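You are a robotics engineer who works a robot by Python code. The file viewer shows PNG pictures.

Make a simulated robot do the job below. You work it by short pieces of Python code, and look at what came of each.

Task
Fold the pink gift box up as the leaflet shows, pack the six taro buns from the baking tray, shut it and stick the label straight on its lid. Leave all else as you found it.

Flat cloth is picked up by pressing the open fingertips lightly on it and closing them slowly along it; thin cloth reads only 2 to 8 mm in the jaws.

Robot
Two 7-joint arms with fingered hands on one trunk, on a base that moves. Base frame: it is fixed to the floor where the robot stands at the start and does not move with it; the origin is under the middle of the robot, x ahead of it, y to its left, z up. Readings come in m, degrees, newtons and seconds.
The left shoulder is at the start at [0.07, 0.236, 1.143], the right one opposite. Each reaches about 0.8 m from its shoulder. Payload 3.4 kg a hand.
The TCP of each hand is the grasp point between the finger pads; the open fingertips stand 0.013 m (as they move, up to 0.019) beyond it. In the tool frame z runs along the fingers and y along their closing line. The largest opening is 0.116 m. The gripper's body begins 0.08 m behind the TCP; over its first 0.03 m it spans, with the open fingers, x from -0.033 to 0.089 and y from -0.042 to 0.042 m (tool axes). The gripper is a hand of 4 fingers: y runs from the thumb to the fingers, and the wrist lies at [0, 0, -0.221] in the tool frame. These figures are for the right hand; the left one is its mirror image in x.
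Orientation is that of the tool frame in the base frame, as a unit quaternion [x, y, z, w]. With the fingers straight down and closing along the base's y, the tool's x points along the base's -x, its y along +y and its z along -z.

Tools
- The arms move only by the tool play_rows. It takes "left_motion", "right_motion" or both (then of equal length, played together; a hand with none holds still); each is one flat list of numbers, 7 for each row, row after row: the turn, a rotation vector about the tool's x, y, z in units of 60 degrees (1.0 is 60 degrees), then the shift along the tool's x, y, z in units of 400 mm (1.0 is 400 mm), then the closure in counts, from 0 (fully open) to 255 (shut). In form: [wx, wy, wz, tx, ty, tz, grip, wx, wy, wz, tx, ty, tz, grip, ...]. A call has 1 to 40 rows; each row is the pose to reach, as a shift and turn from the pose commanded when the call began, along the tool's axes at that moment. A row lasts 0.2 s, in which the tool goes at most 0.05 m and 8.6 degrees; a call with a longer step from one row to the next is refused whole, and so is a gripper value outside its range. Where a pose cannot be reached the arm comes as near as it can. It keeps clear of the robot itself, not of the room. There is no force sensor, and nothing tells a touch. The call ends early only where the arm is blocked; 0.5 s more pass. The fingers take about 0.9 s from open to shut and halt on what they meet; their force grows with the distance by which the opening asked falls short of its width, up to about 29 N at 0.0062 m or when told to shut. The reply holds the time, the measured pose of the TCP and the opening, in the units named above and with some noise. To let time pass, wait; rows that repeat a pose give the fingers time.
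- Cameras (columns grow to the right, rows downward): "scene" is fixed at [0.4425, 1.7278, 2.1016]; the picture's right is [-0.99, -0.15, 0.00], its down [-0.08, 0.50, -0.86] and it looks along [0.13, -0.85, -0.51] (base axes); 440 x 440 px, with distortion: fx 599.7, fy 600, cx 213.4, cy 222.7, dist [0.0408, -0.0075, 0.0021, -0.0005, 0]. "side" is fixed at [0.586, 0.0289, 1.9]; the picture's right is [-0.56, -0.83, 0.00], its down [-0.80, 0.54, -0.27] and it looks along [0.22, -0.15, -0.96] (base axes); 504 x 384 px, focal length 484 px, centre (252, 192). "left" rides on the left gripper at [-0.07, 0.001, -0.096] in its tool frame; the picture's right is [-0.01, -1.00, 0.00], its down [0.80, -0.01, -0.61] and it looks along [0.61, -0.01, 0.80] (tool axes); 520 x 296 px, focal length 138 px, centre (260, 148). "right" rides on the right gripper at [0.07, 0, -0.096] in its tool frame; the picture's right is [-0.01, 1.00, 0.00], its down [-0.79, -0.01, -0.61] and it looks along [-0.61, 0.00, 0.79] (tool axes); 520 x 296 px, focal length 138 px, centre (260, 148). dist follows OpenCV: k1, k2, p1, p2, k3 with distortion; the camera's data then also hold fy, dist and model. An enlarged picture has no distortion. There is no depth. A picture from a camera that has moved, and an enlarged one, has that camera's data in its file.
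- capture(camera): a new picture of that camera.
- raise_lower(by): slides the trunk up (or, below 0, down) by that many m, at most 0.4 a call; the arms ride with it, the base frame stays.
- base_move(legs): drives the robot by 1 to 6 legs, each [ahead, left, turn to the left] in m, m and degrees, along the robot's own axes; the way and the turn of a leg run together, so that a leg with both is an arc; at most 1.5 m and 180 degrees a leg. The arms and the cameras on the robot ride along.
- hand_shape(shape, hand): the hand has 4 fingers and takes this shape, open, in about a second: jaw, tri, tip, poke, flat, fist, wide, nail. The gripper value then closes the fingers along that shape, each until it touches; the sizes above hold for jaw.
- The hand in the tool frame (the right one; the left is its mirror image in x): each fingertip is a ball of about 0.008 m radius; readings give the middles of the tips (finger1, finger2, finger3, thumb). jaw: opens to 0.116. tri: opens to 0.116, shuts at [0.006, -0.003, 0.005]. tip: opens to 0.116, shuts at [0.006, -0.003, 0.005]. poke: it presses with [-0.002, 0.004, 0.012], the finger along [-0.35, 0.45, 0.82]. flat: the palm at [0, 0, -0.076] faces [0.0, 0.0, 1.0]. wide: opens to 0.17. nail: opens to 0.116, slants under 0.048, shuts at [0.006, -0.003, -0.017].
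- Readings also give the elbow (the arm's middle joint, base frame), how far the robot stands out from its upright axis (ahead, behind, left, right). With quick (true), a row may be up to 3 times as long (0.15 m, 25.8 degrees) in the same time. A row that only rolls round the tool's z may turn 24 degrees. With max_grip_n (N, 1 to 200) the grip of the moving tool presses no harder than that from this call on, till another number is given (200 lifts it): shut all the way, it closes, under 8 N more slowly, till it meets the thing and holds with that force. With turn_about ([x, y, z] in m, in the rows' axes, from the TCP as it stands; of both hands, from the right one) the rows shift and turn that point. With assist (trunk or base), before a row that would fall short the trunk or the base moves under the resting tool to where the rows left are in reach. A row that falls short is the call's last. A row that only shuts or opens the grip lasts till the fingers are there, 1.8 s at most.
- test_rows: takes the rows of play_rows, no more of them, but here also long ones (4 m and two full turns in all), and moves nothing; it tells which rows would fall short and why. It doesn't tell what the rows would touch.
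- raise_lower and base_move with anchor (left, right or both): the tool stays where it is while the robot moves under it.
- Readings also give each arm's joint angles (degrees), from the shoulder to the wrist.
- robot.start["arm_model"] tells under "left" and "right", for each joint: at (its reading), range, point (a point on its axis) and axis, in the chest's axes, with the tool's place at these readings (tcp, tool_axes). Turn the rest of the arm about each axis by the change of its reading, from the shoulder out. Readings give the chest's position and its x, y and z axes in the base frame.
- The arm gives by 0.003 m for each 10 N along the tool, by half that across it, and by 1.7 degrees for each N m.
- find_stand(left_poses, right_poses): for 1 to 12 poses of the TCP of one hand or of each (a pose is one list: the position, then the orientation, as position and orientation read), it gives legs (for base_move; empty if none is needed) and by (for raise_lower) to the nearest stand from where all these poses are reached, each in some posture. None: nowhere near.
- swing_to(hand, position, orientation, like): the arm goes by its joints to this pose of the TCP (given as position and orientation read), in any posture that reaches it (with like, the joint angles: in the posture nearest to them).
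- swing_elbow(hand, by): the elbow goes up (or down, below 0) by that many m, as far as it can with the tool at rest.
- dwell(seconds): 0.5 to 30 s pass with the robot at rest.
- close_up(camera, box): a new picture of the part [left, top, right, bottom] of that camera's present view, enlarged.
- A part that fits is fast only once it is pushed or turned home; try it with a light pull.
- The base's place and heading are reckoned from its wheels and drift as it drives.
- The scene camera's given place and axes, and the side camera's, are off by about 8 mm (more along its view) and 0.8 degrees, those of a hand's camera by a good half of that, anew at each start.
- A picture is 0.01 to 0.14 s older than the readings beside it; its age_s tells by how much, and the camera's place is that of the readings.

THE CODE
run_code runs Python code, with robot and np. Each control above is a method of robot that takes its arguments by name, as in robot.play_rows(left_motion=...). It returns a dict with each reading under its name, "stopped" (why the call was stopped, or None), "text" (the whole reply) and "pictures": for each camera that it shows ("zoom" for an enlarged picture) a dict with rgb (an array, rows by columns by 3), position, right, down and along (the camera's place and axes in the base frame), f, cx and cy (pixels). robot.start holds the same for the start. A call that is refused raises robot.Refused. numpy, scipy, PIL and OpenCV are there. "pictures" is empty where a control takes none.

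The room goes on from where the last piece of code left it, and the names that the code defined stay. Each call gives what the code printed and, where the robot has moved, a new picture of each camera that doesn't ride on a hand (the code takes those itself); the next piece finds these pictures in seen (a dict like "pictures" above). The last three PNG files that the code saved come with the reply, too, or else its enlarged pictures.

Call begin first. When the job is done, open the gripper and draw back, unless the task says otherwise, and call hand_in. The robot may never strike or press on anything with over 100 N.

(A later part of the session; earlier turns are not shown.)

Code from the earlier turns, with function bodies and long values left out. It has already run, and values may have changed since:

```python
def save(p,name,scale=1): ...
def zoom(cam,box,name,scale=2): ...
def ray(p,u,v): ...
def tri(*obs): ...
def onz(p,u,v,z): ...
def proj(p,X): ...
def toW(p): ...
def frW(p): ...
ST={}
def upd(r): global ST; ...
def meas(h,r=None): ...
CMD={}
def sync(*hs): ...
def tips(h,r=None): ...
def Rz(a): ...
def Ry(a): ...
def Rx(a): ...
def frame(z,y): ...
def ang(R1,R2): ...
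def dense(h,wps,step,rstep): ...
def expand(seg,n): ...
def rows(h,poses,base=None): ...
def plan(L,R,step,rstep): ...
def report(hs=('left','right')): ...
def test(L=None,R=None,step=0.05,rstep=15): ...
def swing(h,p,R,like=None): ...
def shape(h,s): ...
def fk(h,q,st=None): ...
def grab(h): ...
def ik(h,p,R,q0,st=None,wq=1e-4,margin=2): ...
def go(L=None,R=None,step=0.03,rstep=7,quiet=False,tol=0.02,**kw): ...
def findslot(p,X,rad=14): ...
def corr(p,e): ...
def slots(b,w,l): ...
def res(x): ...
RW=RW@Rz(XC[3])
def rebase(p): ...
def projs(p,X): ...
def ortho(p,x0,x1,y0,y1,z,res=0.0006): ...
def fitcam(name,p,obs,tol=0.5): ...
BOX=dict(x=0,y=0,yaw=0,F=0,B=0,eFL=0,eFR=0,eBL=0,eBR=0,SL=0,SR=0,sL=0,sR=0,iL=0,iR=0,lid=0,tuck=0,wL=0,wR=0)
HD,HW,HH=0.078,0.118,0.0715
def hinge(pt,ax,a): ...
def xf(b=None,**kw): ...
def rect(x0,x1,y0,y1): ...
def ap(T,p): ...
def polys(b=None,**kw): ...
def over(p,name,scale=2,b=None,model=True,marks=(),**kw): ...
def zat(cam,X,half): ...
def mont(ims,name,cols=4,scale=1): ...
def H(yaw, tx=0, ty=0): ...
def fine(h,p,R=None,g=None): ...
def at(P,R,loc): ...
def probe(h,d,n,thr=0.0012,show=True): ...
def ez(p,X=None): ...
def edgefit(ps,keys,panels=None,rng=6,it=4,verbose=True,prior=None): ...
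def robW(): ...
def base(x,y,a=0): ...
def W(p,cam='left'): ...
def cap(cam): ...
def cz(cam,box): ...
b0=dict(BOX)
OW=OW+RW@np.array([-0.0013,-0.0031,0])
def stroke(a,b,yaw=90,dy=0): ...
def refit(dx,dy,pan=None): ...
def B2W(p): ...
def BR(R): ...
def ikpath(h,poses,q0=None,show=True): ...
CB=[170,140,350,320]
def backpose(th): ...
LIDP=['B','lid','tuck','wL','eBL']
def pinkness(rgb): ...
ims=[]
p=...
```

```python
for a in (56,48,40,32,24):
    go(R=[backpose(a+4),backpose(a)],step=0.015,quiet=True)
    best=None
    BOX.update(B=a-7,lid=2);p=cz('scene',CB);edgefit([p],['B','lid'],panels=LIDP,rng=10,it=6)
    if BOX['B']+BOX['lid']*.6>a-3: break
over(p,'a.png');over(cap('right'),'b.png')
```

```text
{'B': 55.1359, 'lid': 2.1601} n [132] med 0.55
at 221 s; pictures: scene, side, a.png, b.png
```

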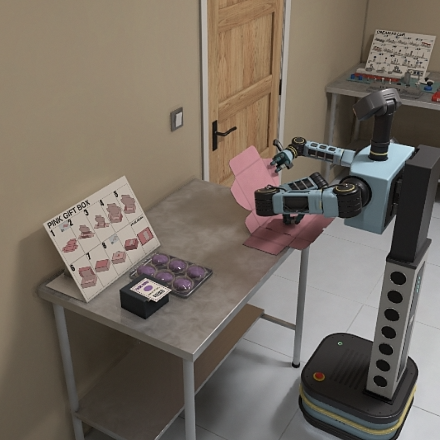

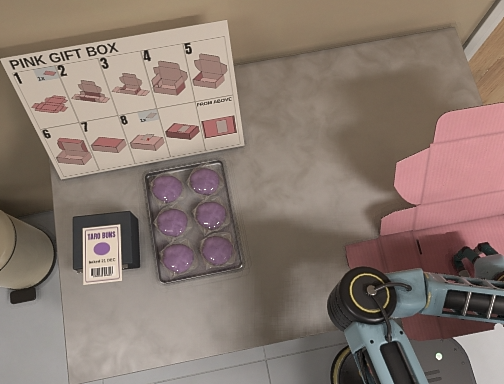

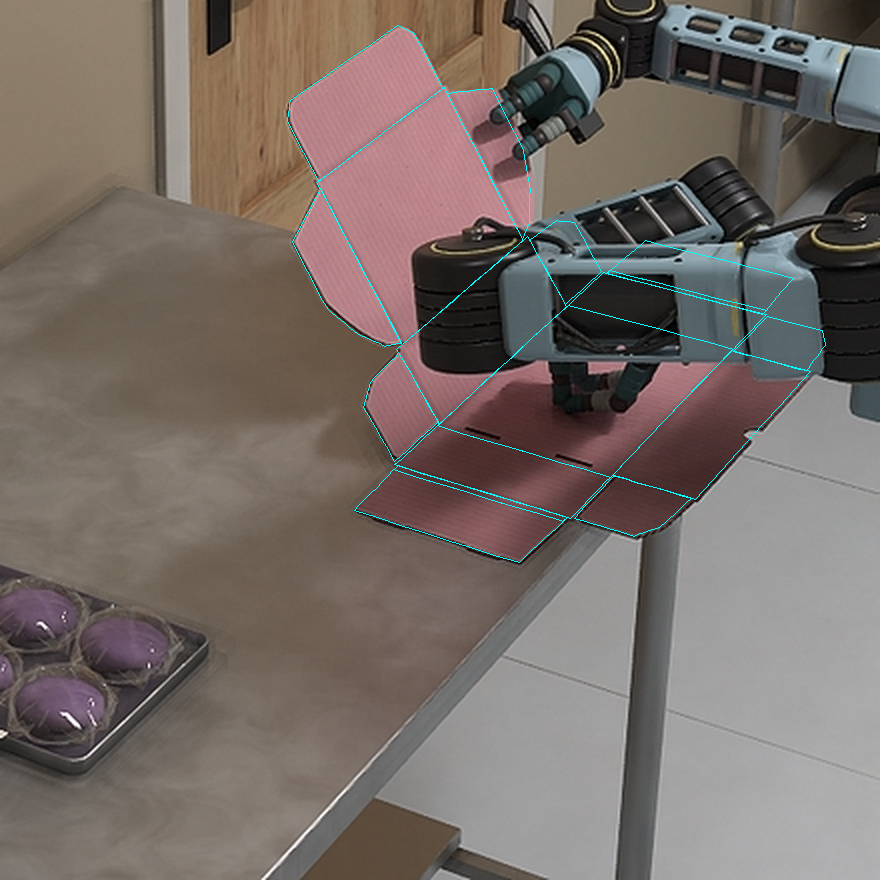

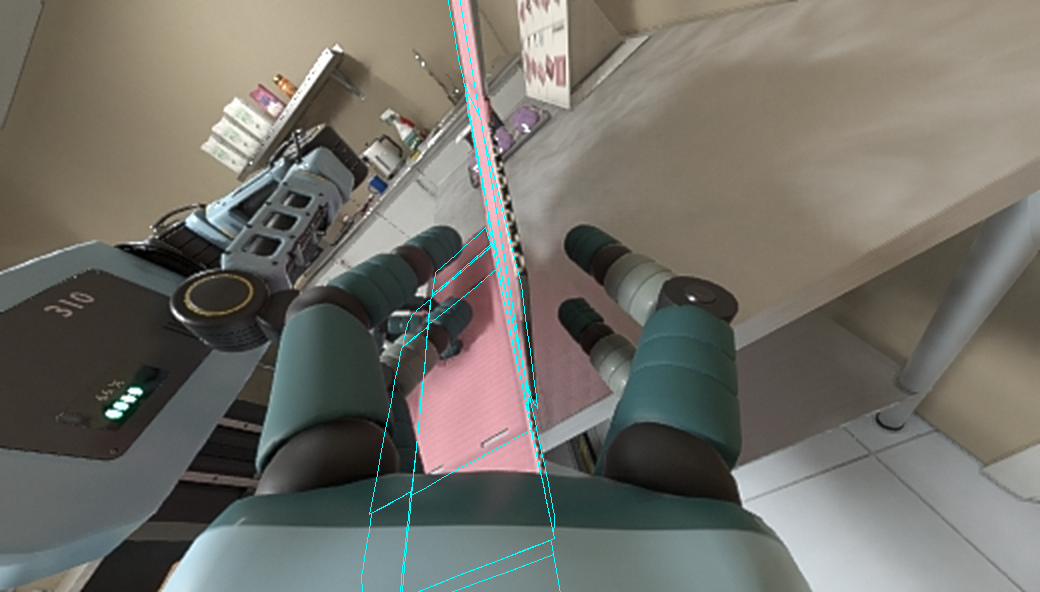

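```python
go(L=[(CMD['left'][0]+[-0.01,0,0.03],None)],quiet=True)
Rh=H(90,0,-15)
go(L=[(B2W([-0.03,0.15,0.06]),H(90,15,-10),200),(B2W([-0.01,0.24,0.05]),Rh,110)],quiet=True)
fine('left',B2W([-0.01,0.235,0.032]),Rh);print(tips('left'))
dz=tips('left')[:,2].min()-0.0105
go(L=[(CMD['left'][0]-[0,0,dz+0.0035],None)],step=0.004);print(tips('left'))
go(R=[backpose(t) for t in range(60,129,4)],step=0.015)
BOX.update(B=118,lid=5);p=cz('scene',CB);over(p,'a.png');over(cap('right'),'b.png');over(cap('left'),'c.png')
```

```text
[[-0.1577  0.0825  0.0205]
 [-0.158   0.0465  0.0293]
 [-0.0751  0.0457  0.0296]
 [-0.0749  0.0812  0.0202]]
left p [-0.1181  0.0657  0.0222] err mm [-0.1 -0.4  3.3] rot 0.4 gap 0.066 q [73.0, 69.3, -84.7, 125.5, -92.7, 72.7, 54.3] elb [-0.31  0.36  0.27]
[[-0.1576  0.0834  0.0142]
 [-0.1599  0.0466  0.0212]
 [-0.077   0.046   0.022 ]
 [-0.0768  0.0815  0.0127]]
right p [-0.1338 -0.3024  0.1307] err mm [0.7 1.2 0.7] rot 0.3 gap 0.0406 q [-32.6, 52.0, 20.6, 126.6, 131.5, -58.6, -7.5] elb [-0.49 -0.58  0.15]
at 232 s; pictures: scene, side, a.png, b.png, c.png
```

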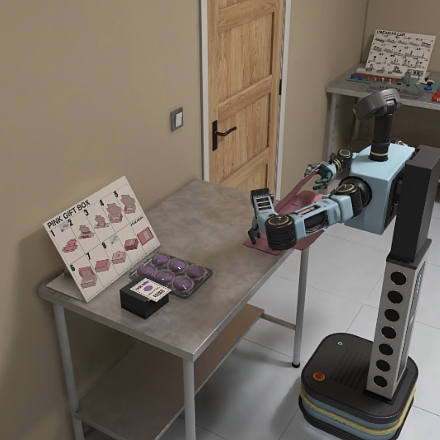

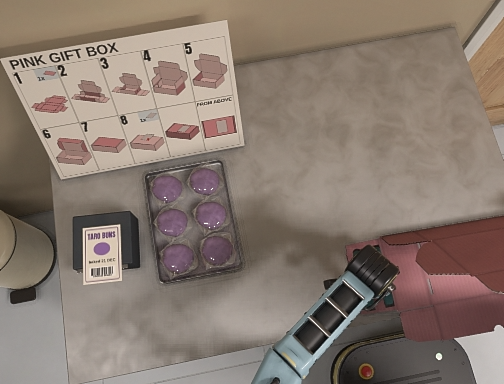

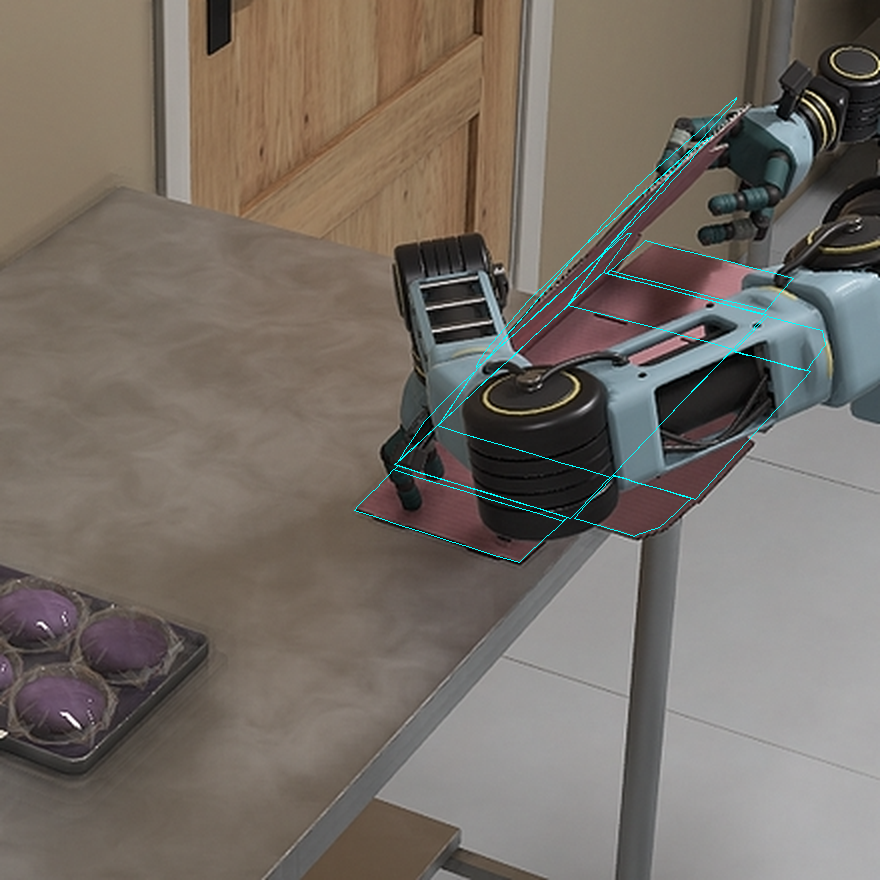

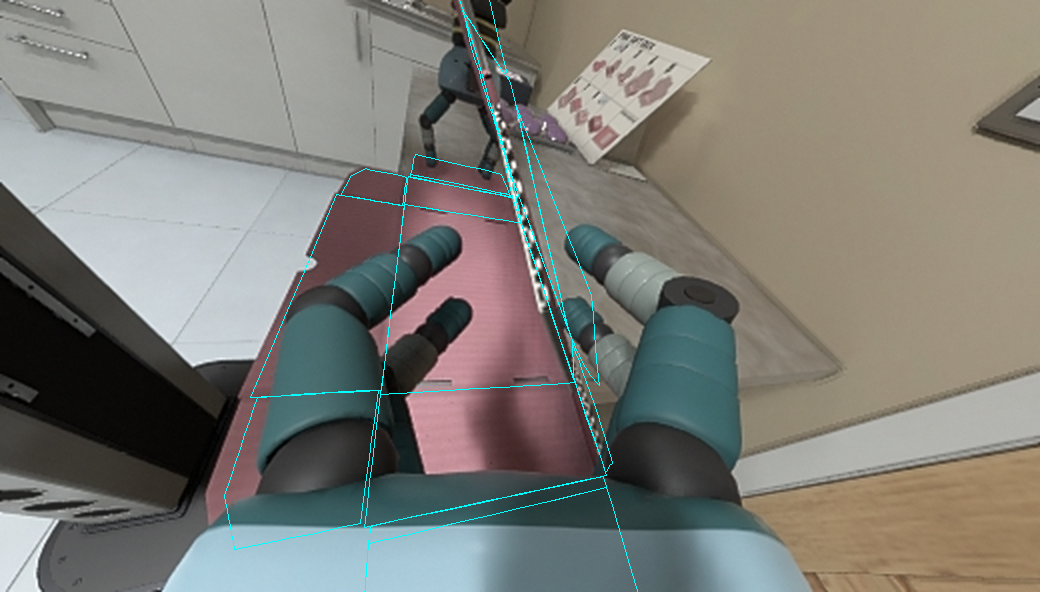

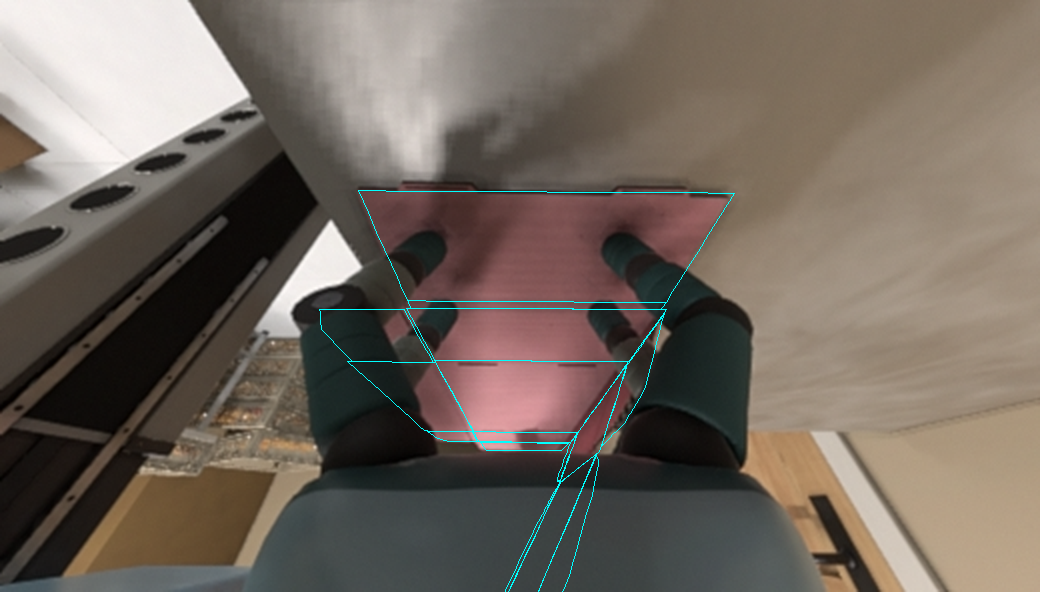

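```python
def backto(a0,a1):
    s=4 if a1>a0 else -4
    go(R=[backpose(t) for t in list(np.arange(a0+s,a1,s))+[a1]],step=0.015,quiet=True)
def restB(g):
    BOX.update(B=g,lid=2);p=cz('scene',CB);q=cz('side',[300,100,504,384]);edgefit([p,q],['B','lid'],panels=LIDP,rng=10,it=8);over(p,'a.png');over(cap('right'),'b.png')
backto(128,82);restB(78)
```

```text
{'B': 76.8639, 'lid': -0.4538} n [94, 75] med 0.79
at 235 s; pictures: scene, side, a.png, b.png
```

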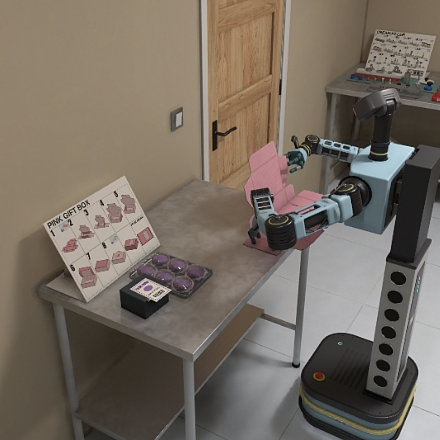

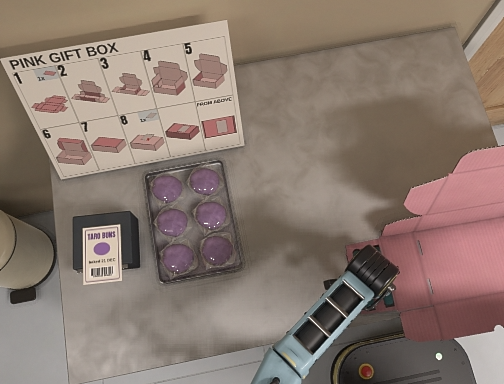

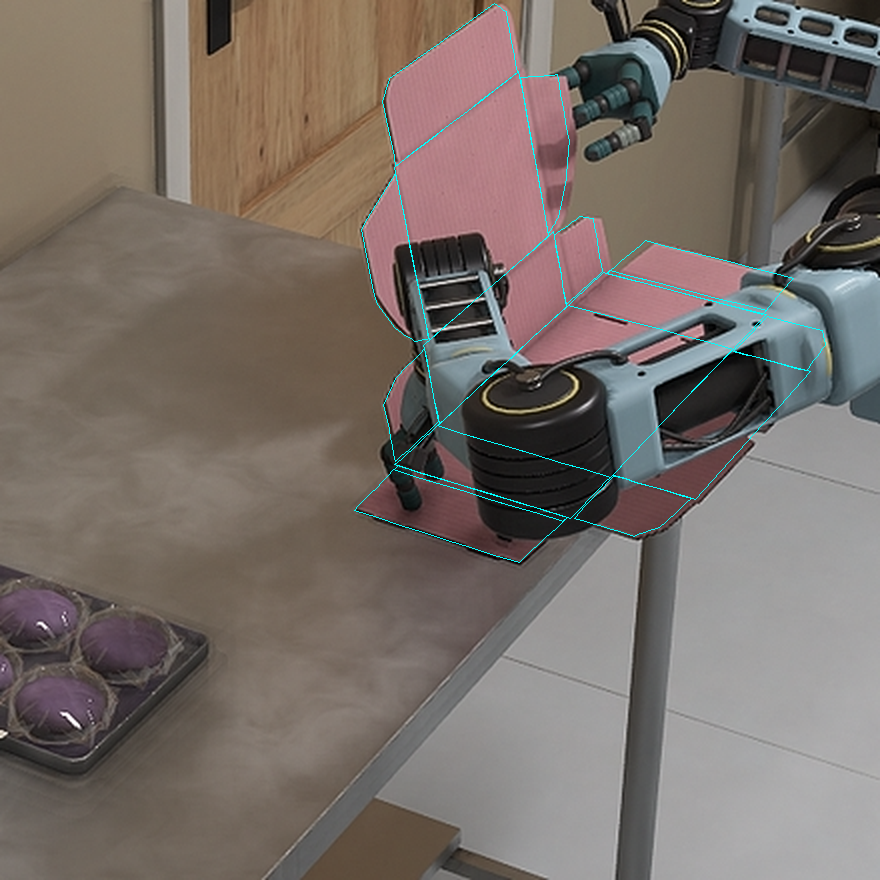

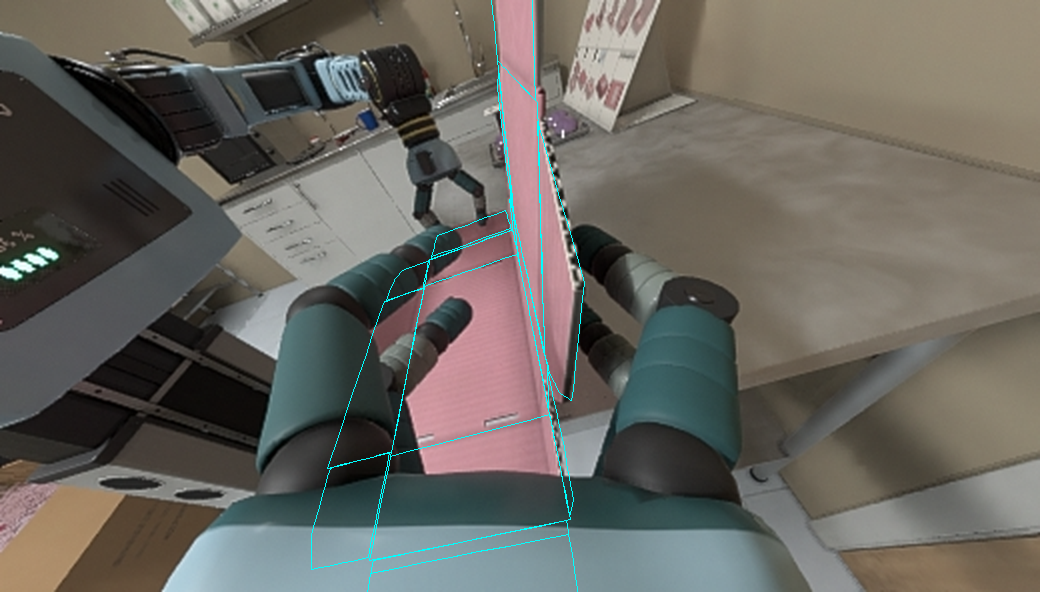

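```python
backto(82,142);over(cap('right'),'c.png',B=134,lid=3);backto(142,86);restB(86)
```

```text
{'B': 89.303, 'lid': 1.149} n [82, 101] med 1.12
at 242 s; pictures: scene, side, c.png, a.png, b.png
```

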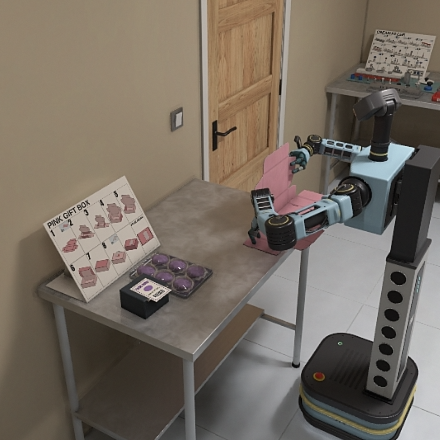

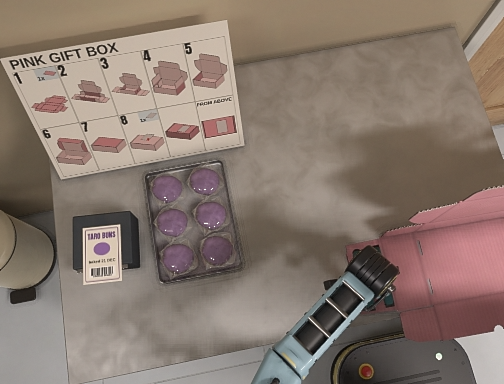

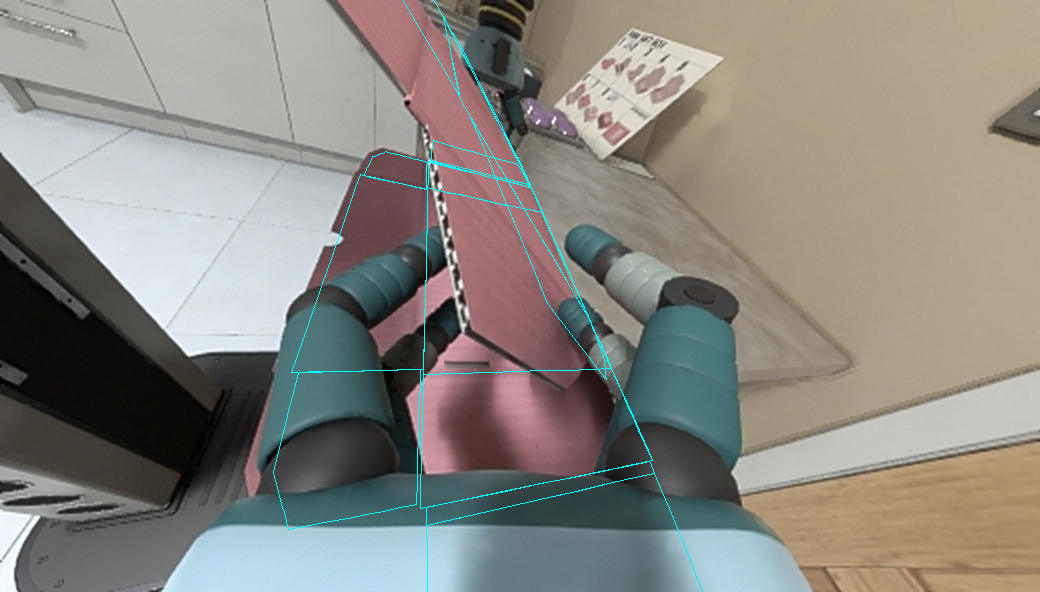

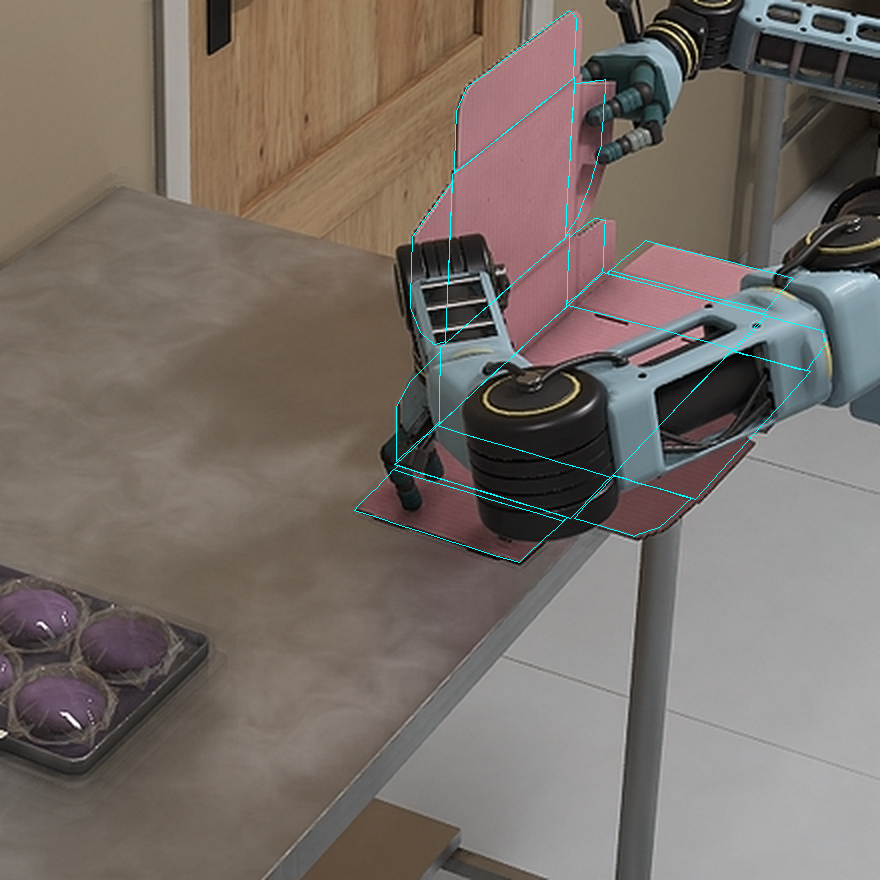

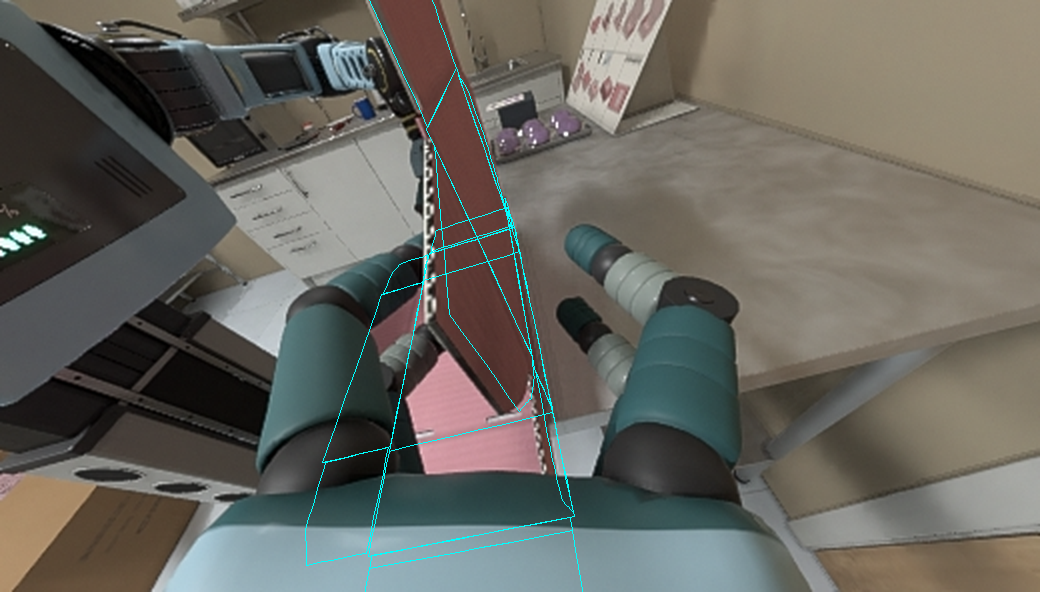

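```python
backto(86,98);restB(97)
```

```text
{'B': 91.2054, 'lid': 31.0872} n [53, 28] med 3.03
at 243 s; pictures: scene, side, a.png, b.png
```

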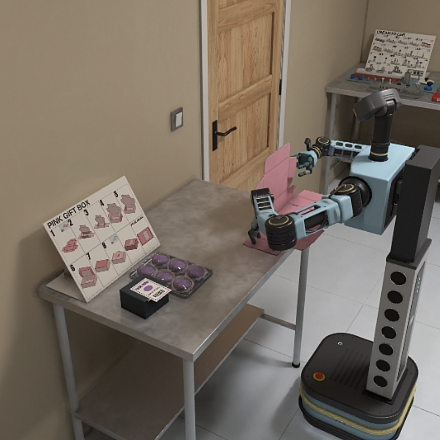

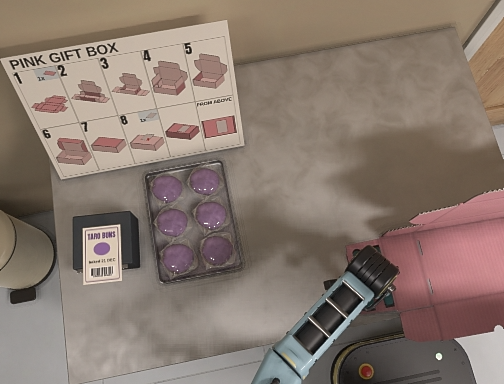

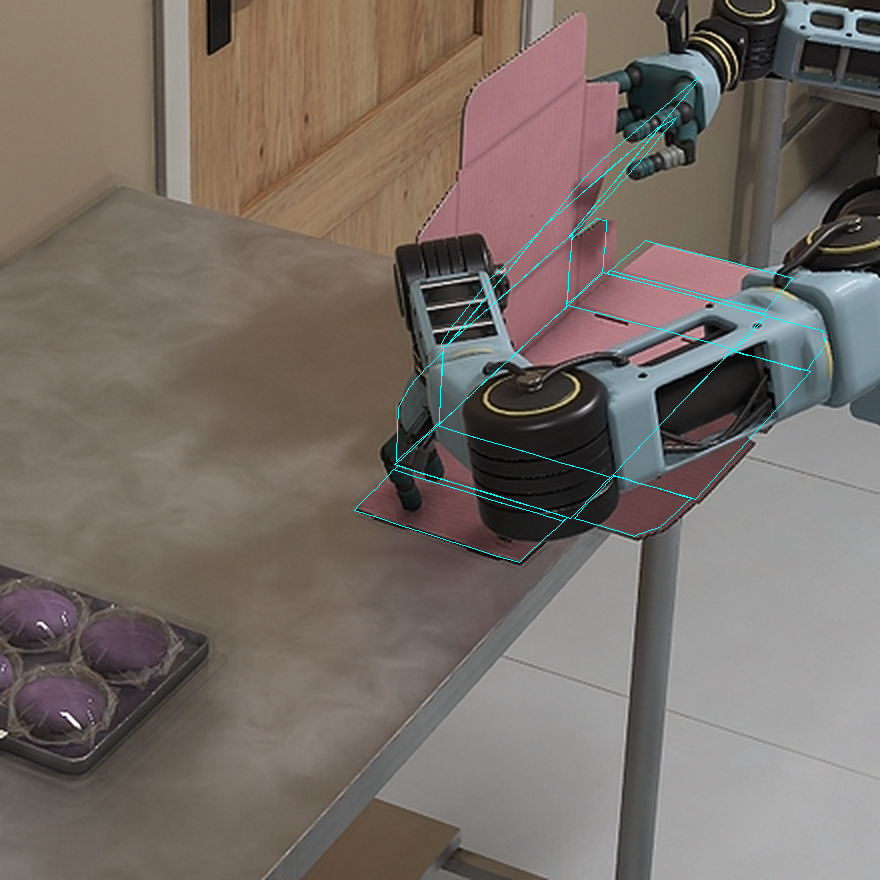

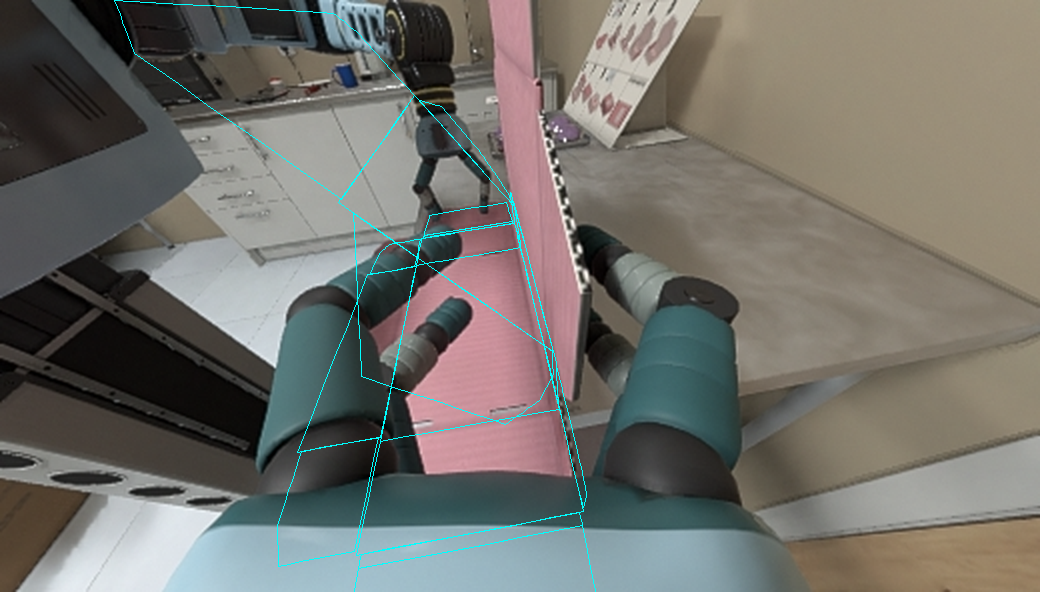

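```python
backto(98,92)
P,Rr=backpose(92)
go(R=[(P+[0,-0.09,0],Rr)],step=0.015,quiet=True)
go(L=[(CMD['left'][0]+[0,0.01,0.04],None),(CMD['left'][0]+[0,0.08,0.14],None)],quiet=True)
BOX.update(B=90,lid=0)
def edge2(keys,pan=None,rng=6,ps=None,it=5):
    ps=ps or [cz('scene',CB),cz('side',[300,100,504,384])];edgefit(ps,keys,panels=pan,rng=rng,it=it);return ps
ps=edge2(['B','lid'],LIDP);over(ps[0],'a.png');over(ps[1],'b.png')
base(-0.61,-0.13)
```

```text
{'B': 91.2893, 'lid': -0.0913} n [76, 74] med 0.45
None (array([-0.6229, -0.1312]), np.float64(0.3945651501618137))
at 249 s; pictures: scene, side, a.png, b.png
```

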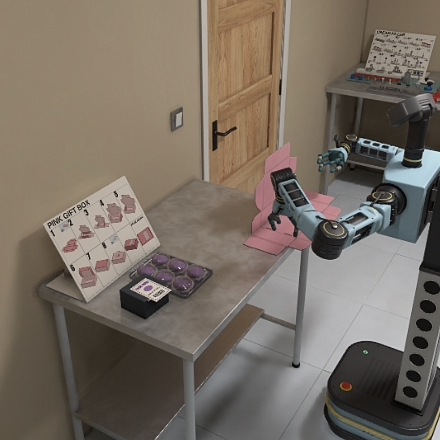

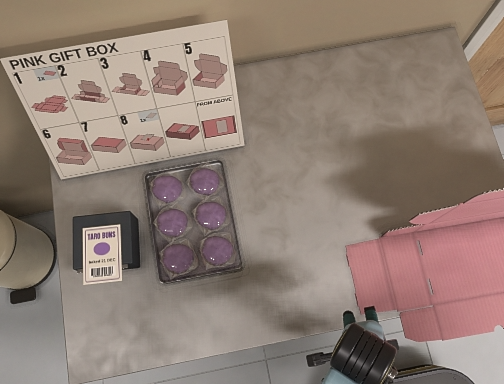

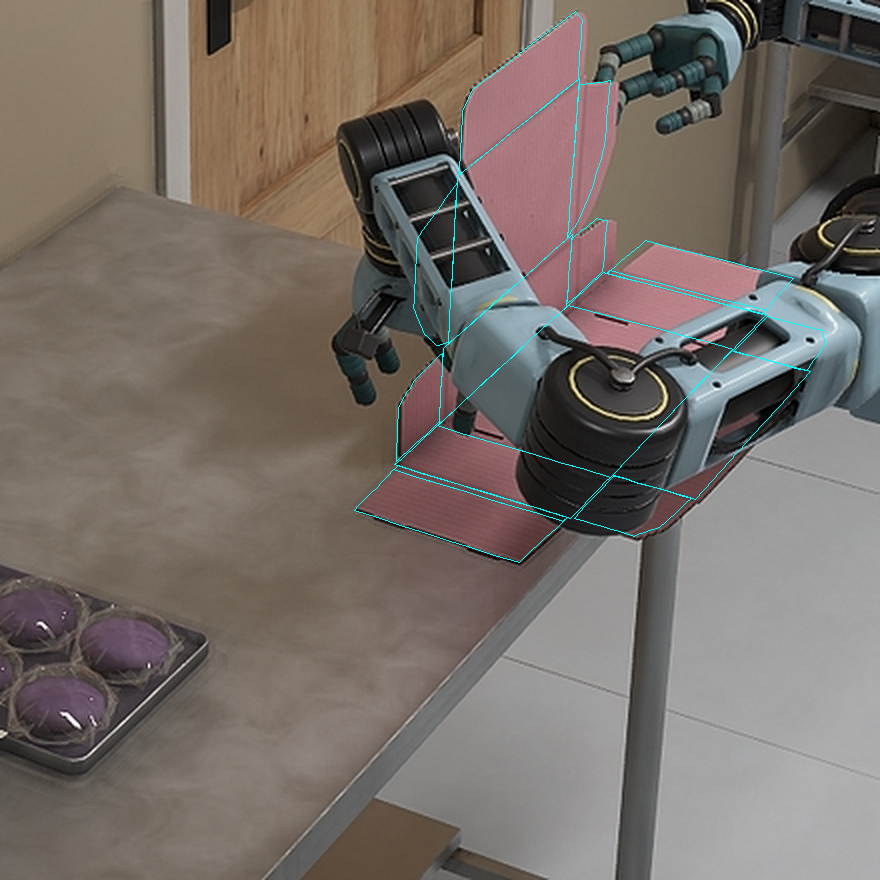

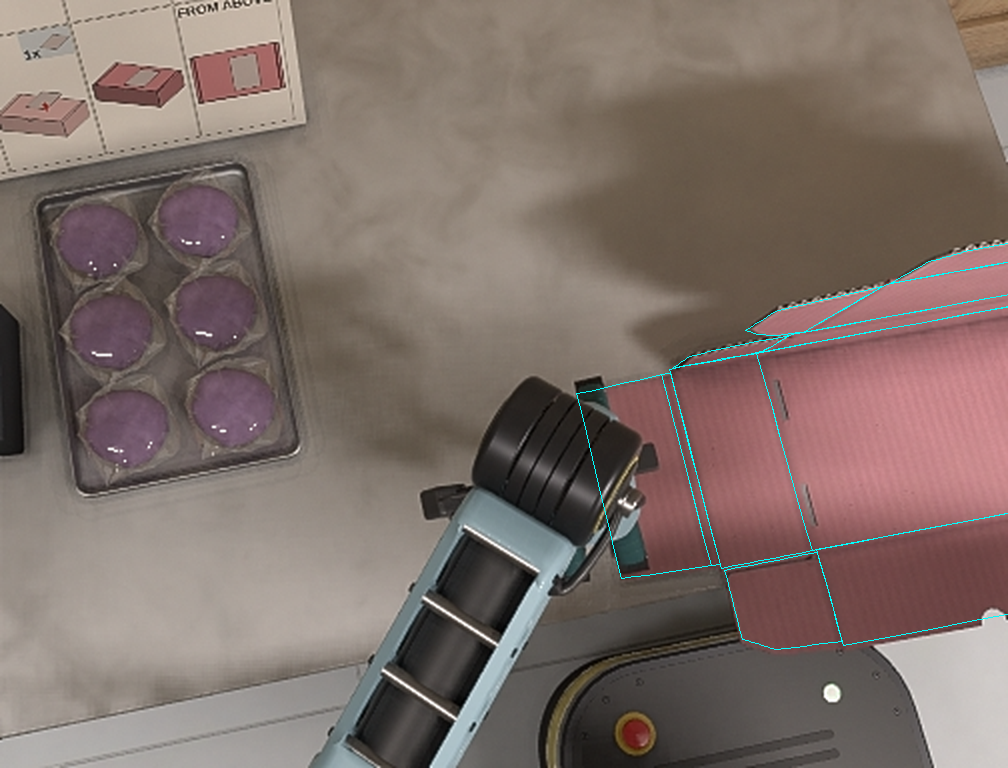

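```python
go(R=[(CMD['right'][0]+[-0.05,0,0.05],None)],quiet=True)
shape('right','nail')
NT=np.array([0,0.032,-0.010])
def frontpose(th,out=0.0):
    t=np.radians(th);d=np.array([-np.cos(t),0,np.sin(t)]);n=np.array([np.sin(t),0,np.cos(t)])
    al=np.interp(th,[0,40,90,140],[50,42,25,10]);R=BR(H(90,al));r=np.interp(th,[0,20,140],[0.052,0.05,0.048])
    return at(B2W(np.array([-HD,0.05,0.0015])+r*d-(0.0098+out)*n),R,NT),R
P0,R0=frontpose(0,0.008)
print(ikpath('right',[frontpose(t) for t in (0,45,90,140)],[75,30,-90,120,-140,80,100]))
swing('right',P0+[-0.05,-0.12,0.15],R0,like=[75,40,-90,120,-140,80,100])
Rh=H(90,0,-15)
go(L=[(B2W([-0.0,0.235,0.05]),Rh,110)],quiet=True)
a=cap('left');b0=dict(BOX);edgefit([a],['x','y'],rng=8);print(b0['x'],b0['y']);over(a,'a.png');BOX.update(b0)
```

```text
[  72.   13. -107.  121. -162.  102.  112.] 0.0 0.0 elb [-0.29 -0.4   0.21]
[  75.   16.  -96.  121. -147.  100.  104.] 0.0 0.0 elb [-0.28 -0.42  0.23]
[  75.   17.  -85.  109. -128.   95.   89.] 0.0 0.0 elb [-0.28 -0.42  0.24]
[  74.   13.  -79.   87. -116.   93.   72.] 0.0 0.0 elb [-0.28 -0.4   0.23]
[array([  72.1579,   12.9421, -107.382 ,  121.1591, -161.9999,  102.2697,  112.1763]), array([  74.833 ,   16.315 ,  -96.1213,  121.1724, -146.7473,   99.8209,  103.7768]), array([  75.3852,   17.4396,  -84.8374,  108.9058, -128.0771,   95.1071,   88.9891]), array([  74.0119,   12.7373,  -79.4133,   87.0604, -115.5485,   92.8767,   72.3077])]
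Traceback (most recent call last):
  File "code47", line 11, in <module>
    swing('right',P0+[-0.05,-0.12,0.15],R0,like=[75,40,-90,120,-140,80,100])
    ~~~~~^^^^^^^^^^^^^^^^^^^^^^^^^^^^^^^^^^^^^^^^^^^^^^^^^^^^^^^^^^^^^^^^^^^
  File "code9", line 68, in swing
    r=upd(robot.swing_to(hand=h,position=[float(x) for x in frW(p)],orientation=[float(x) for x in Rot.from_matrix(RW@R).as_quat()],**kw))
          ~~~~~~~~~~~~~~^^^^^^^^^^^^^^^^^^^^^^^^^^^^^^^^^^^^^^^^^^^^^^^^^^^^^^^^^^^^^^^^^^^^^^^^^^^^^^^^^^^^^^^^^^^^^^^^^^^^^^^^^^^^^^^^^
Refused: it found no way there; nothing moved
at 252 s; pictures: scene, side
```

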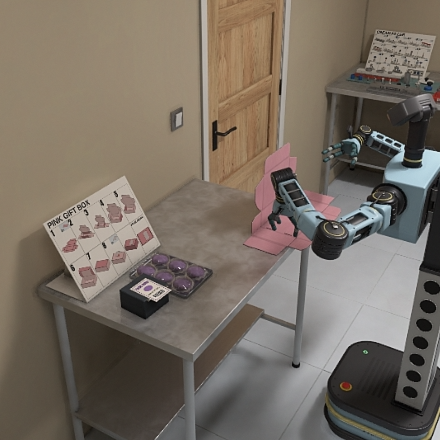

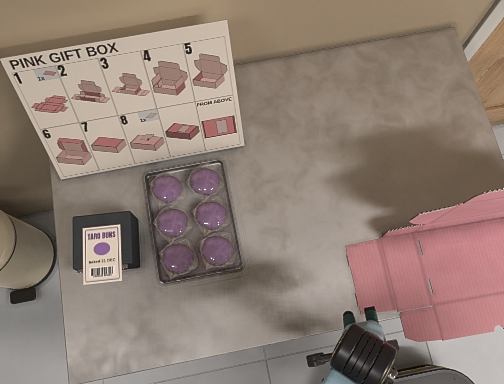

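```python
report()
print(ikpath('right',[(P0+[-0.05,-0.12,0.15],R0)]+[frontpose(t) for t in (0,45,90,140)],[60,40,-70,120,40,-80,-70])[0])
test(R=[([-0.25,-0.40,0.22],H(90,20,30)),(P0+[-0.03,-0.12,0.10],R0),(P0+[-0.05,0,0.0],R0),(P0,R0)]+[frontpose(t) for t in (45,90,140)])
```

```text
left p [-0.2359  0.1398  0.1572] err mm [-0.4  0.1  0.2] rot 0.0 gap 0.0672 q [86.4, 81.1, -72.5, 122.0, -71.8, 91.8, 42.6] elb [-0.48  0.37  0.3 ]
right p [-0.2074 -0.4012  0.2146] err mm [ 0.5 -0.8  1.3] rot 0.2 gap 0.1153 q [-5.7, 60.6, 18.4, 102.9, 142.7, -83.7, 27.6] elb [-0.53 -0.61  0.17]
[ 103.   24.  -96.  142.   66. -113.  -60.] 0.013 15.8 elb [-0.29 -0.45  0.36]
[  89.    6. -119.  121.   32.  -95.  -52.] 0.0 0.0 elb [-0.27 -0.37  0.28]
[  93.   12. -109.  121.   45.  -89.  -63.] 0.0 0.0 elb [-0.27 -0.4   0.31]
[  92.   17. -100.  109.   64.  -83.  -83.] 0.0 0.0 elb [-0.27 -0.42  0.31]
[  87.   13.  -95.   87.   78.  -82. -104.] 0.0 0.0 elb [-0.27 -0.4   0.28]
[ 103.2848   24.3727  -95.8636  142.       66.4129 -113.      -59.9723]
right hand would fall short: row 9, 10, 11, 12, 13, 14, 15, 16, 17, 18, 19, 20, 21, 22, 23, 24, 25 (row 9: joint 1, 7 at its end (1 is at the shoulder); short by 0.001 m and 4.0 degrees; another posture of the arm reaches the last pose; with assist the robot looks for a place from which the rows are in reach)
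right fingertips at the last pose, as now bent (base frame): [[0.393, -0.401, 0.879], [0.408, -0.366, 0.879], [0.525, -0.418, 0.902], [0.51, -0.453, 0.902]]
at 252 s; pictures: scene, side
```

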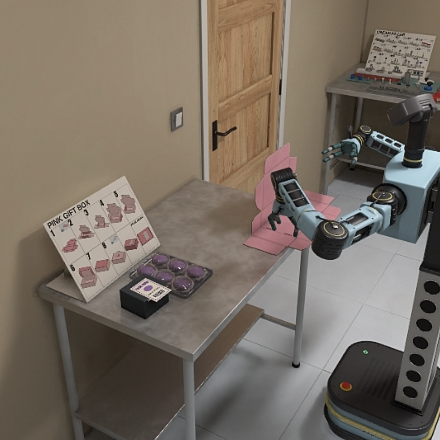

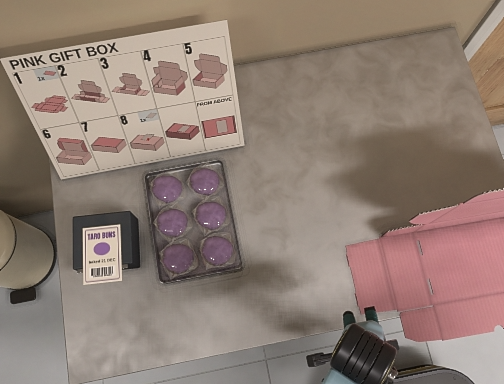

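```python
swing('right',[-0.22,-0.45,0.2],H(90,15),like=[90,60,-80,115,85,-95,-120])
go(L=[(B2W([-0.0,0.235,0.05]),H(90,0,-15),110)],quiet=True)
a=cap('left');b0=dict(BOX);edgefit([a],['x','y'],rng=8);print(b0['x'],b0['y']);over(a,'a.png');BOX.update(b0)
test(R=[(P0+[-0.02,-0.08,0.08],H(90,35)),(P0+[-0.04,0,0.03],R0),(P0+[-0.04,0,0.0],R0),(P0,R0)]+[frontpose(t) for t in (45,90,140)])
```

```text
right p [-0.2206 -0.451   0.1994] err mm [-0.6 -1.  -0.6] rot 0.2 gap 0.1155 q [63.8, 84.4, -39.7, 129.6, 92.9, -99.5, -136.1] elb [-0.49 -0.63  0.3 ]
{'x': -0.1132, 'y': -0.1672} n [237] med 3.62
-0.11067935614967414 -0.1689132405798441
right hand would fall short: row 3, 4, 5 (row 3: joint 4 at its end (1 is at the shoulder); short by 0.009 m and 1.0 degrees; another posture of the arm reaches the last pose; with assist the robot looks for a place from which the rows are in reach)
right fingertips at the last pose, as now bent (base frame): [[0.393, -0.4, 0.879], [0.409, -0.365, 0.879], [0.527, -0.418, 0.902], [0.512, -0.453, 0.902]]
at 257 s; pictures: scene, side, a.png
```

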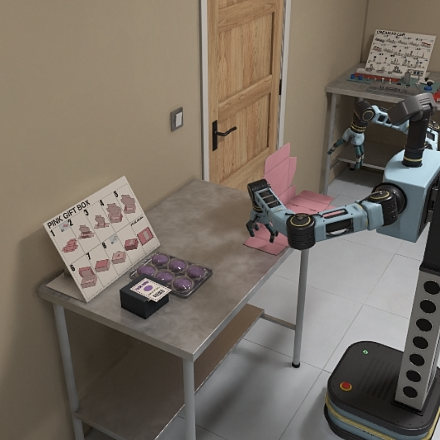

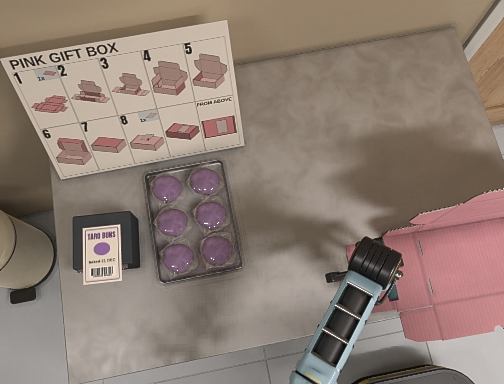

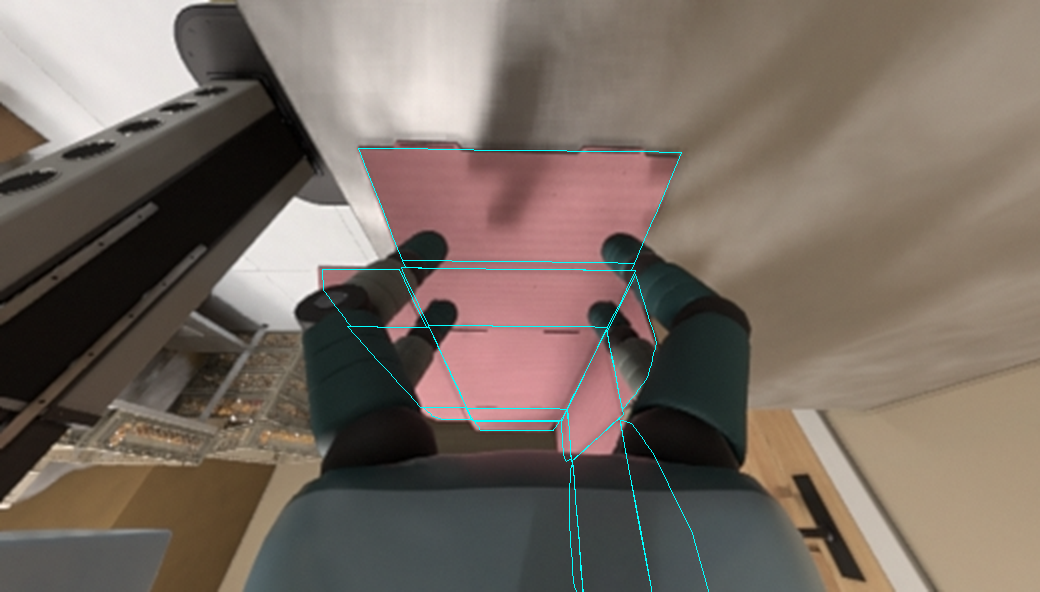

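```python
OW=OW+RW@np.array([-0.0025,0.0015,0])
def trunk(by,**kw):
    r=upd(robot.raise_lower(by=by,**kw));sync();print(r['stopped'],ST['chest position'])
trunk(0.07)
def hold(h,P,R,g,press=0.0035,surf=0.003):
    k=h[0].upper();go(**{k:[(np.array(P)+[0,0,0.05],R,g)]},quiet=True);fine(h,np.array(P)+[0,0,0.035],R)
    dz=tips(h)[:,2].min()-(surf+0.008)
    go(**{k:[(CMD[h][0]-[0,0,dz-0.004],None)]},step=0.01,quiet=True)
    go(**{k:[(CMD[h][0]-[0,0,0.004+press],None)]},step=0.003);print(tips(h)[:,2])
hold('left',B2W([0,0.235,0]),H(90,0,-15),110)
go(R=[([-0.2,-0.22,0.16],H(90,20),145),(P0+[-0.04,0,0.06],R0),(P0+[-0.04,0,0.0],R0)])
fine('right',P0+[-0.03,0,0],R0);print(tips('right'))
over(cap('right'),'a.png')
```

```text
None [0.0058, -0.2265, 1.2348]
left p [-0.1075  0.066   0.0216] err mm [ 0.6 -0.   5.7] rot 0.4 gap 0.0659 q [66.3, 47.7, -81.7, 86.6, -93.3, 70.7, 35.8] elb [-0.36  0.29  0.3 ]
[0.0122 0.0206 0.0214 0.0118]
right p [-0.2491 -0.1155  0.0016] err mm [ 2.7  2.3 -0.2] rot 0.4 gap 0.0498 q [53.5, 11.9, -110.8, 113.2, -0.9, -101.8, -68.9] elb [-0.33 -0.4   0.2 ]
[[-0.2697 -0.1385 -0.0141]
 [-0.2699 -0.1005 -0.0143]
 [-0.2308 -0.1003  0.0323]
 [-0.2316 -0.1379  0.0322]]
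at 269 s; pictures: scene, side, a.png
```

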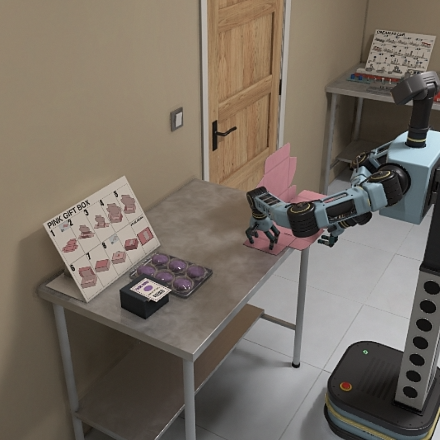

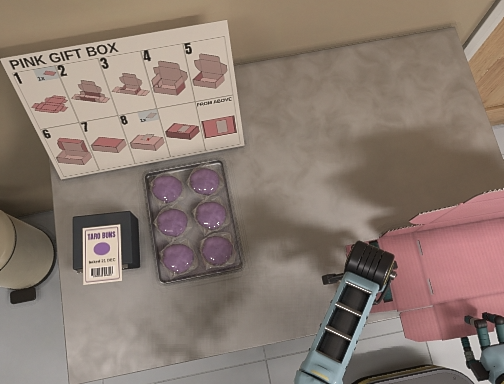

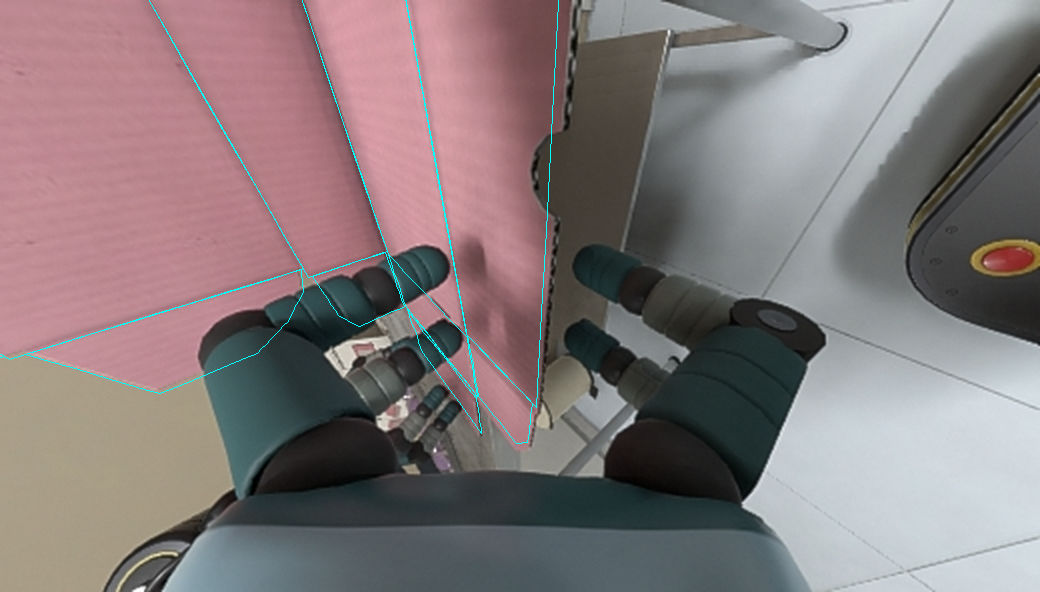

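```python
go(R=[(P0,R0)],step=0.012,quiet=True)
go(R=[frontpose(t) for t in range(0,51,5)],step=0.015,quiet=True)
over(cap('right'),'a.png',F=50)
go(R=[frontpose(t) for t in range(55,101,5)],step=0.015)
over(cap('right'),'b.png',F=100);over(cz('side',[300,180,504,384]),'c.png',F=100)
```

```text
right p [-0.1572 -0.1232  0.0543] err mm [-1.3 -4.8  0.4] rot 0.7 gap 0.0501 q [63.3, 17.4, -84.5, 103.0, 42.5, -90.3, -96.5] elb [-0.3  -0.42  0.26]
at 276 s; pictures: scene, side, a.png, b.png, c.png
```

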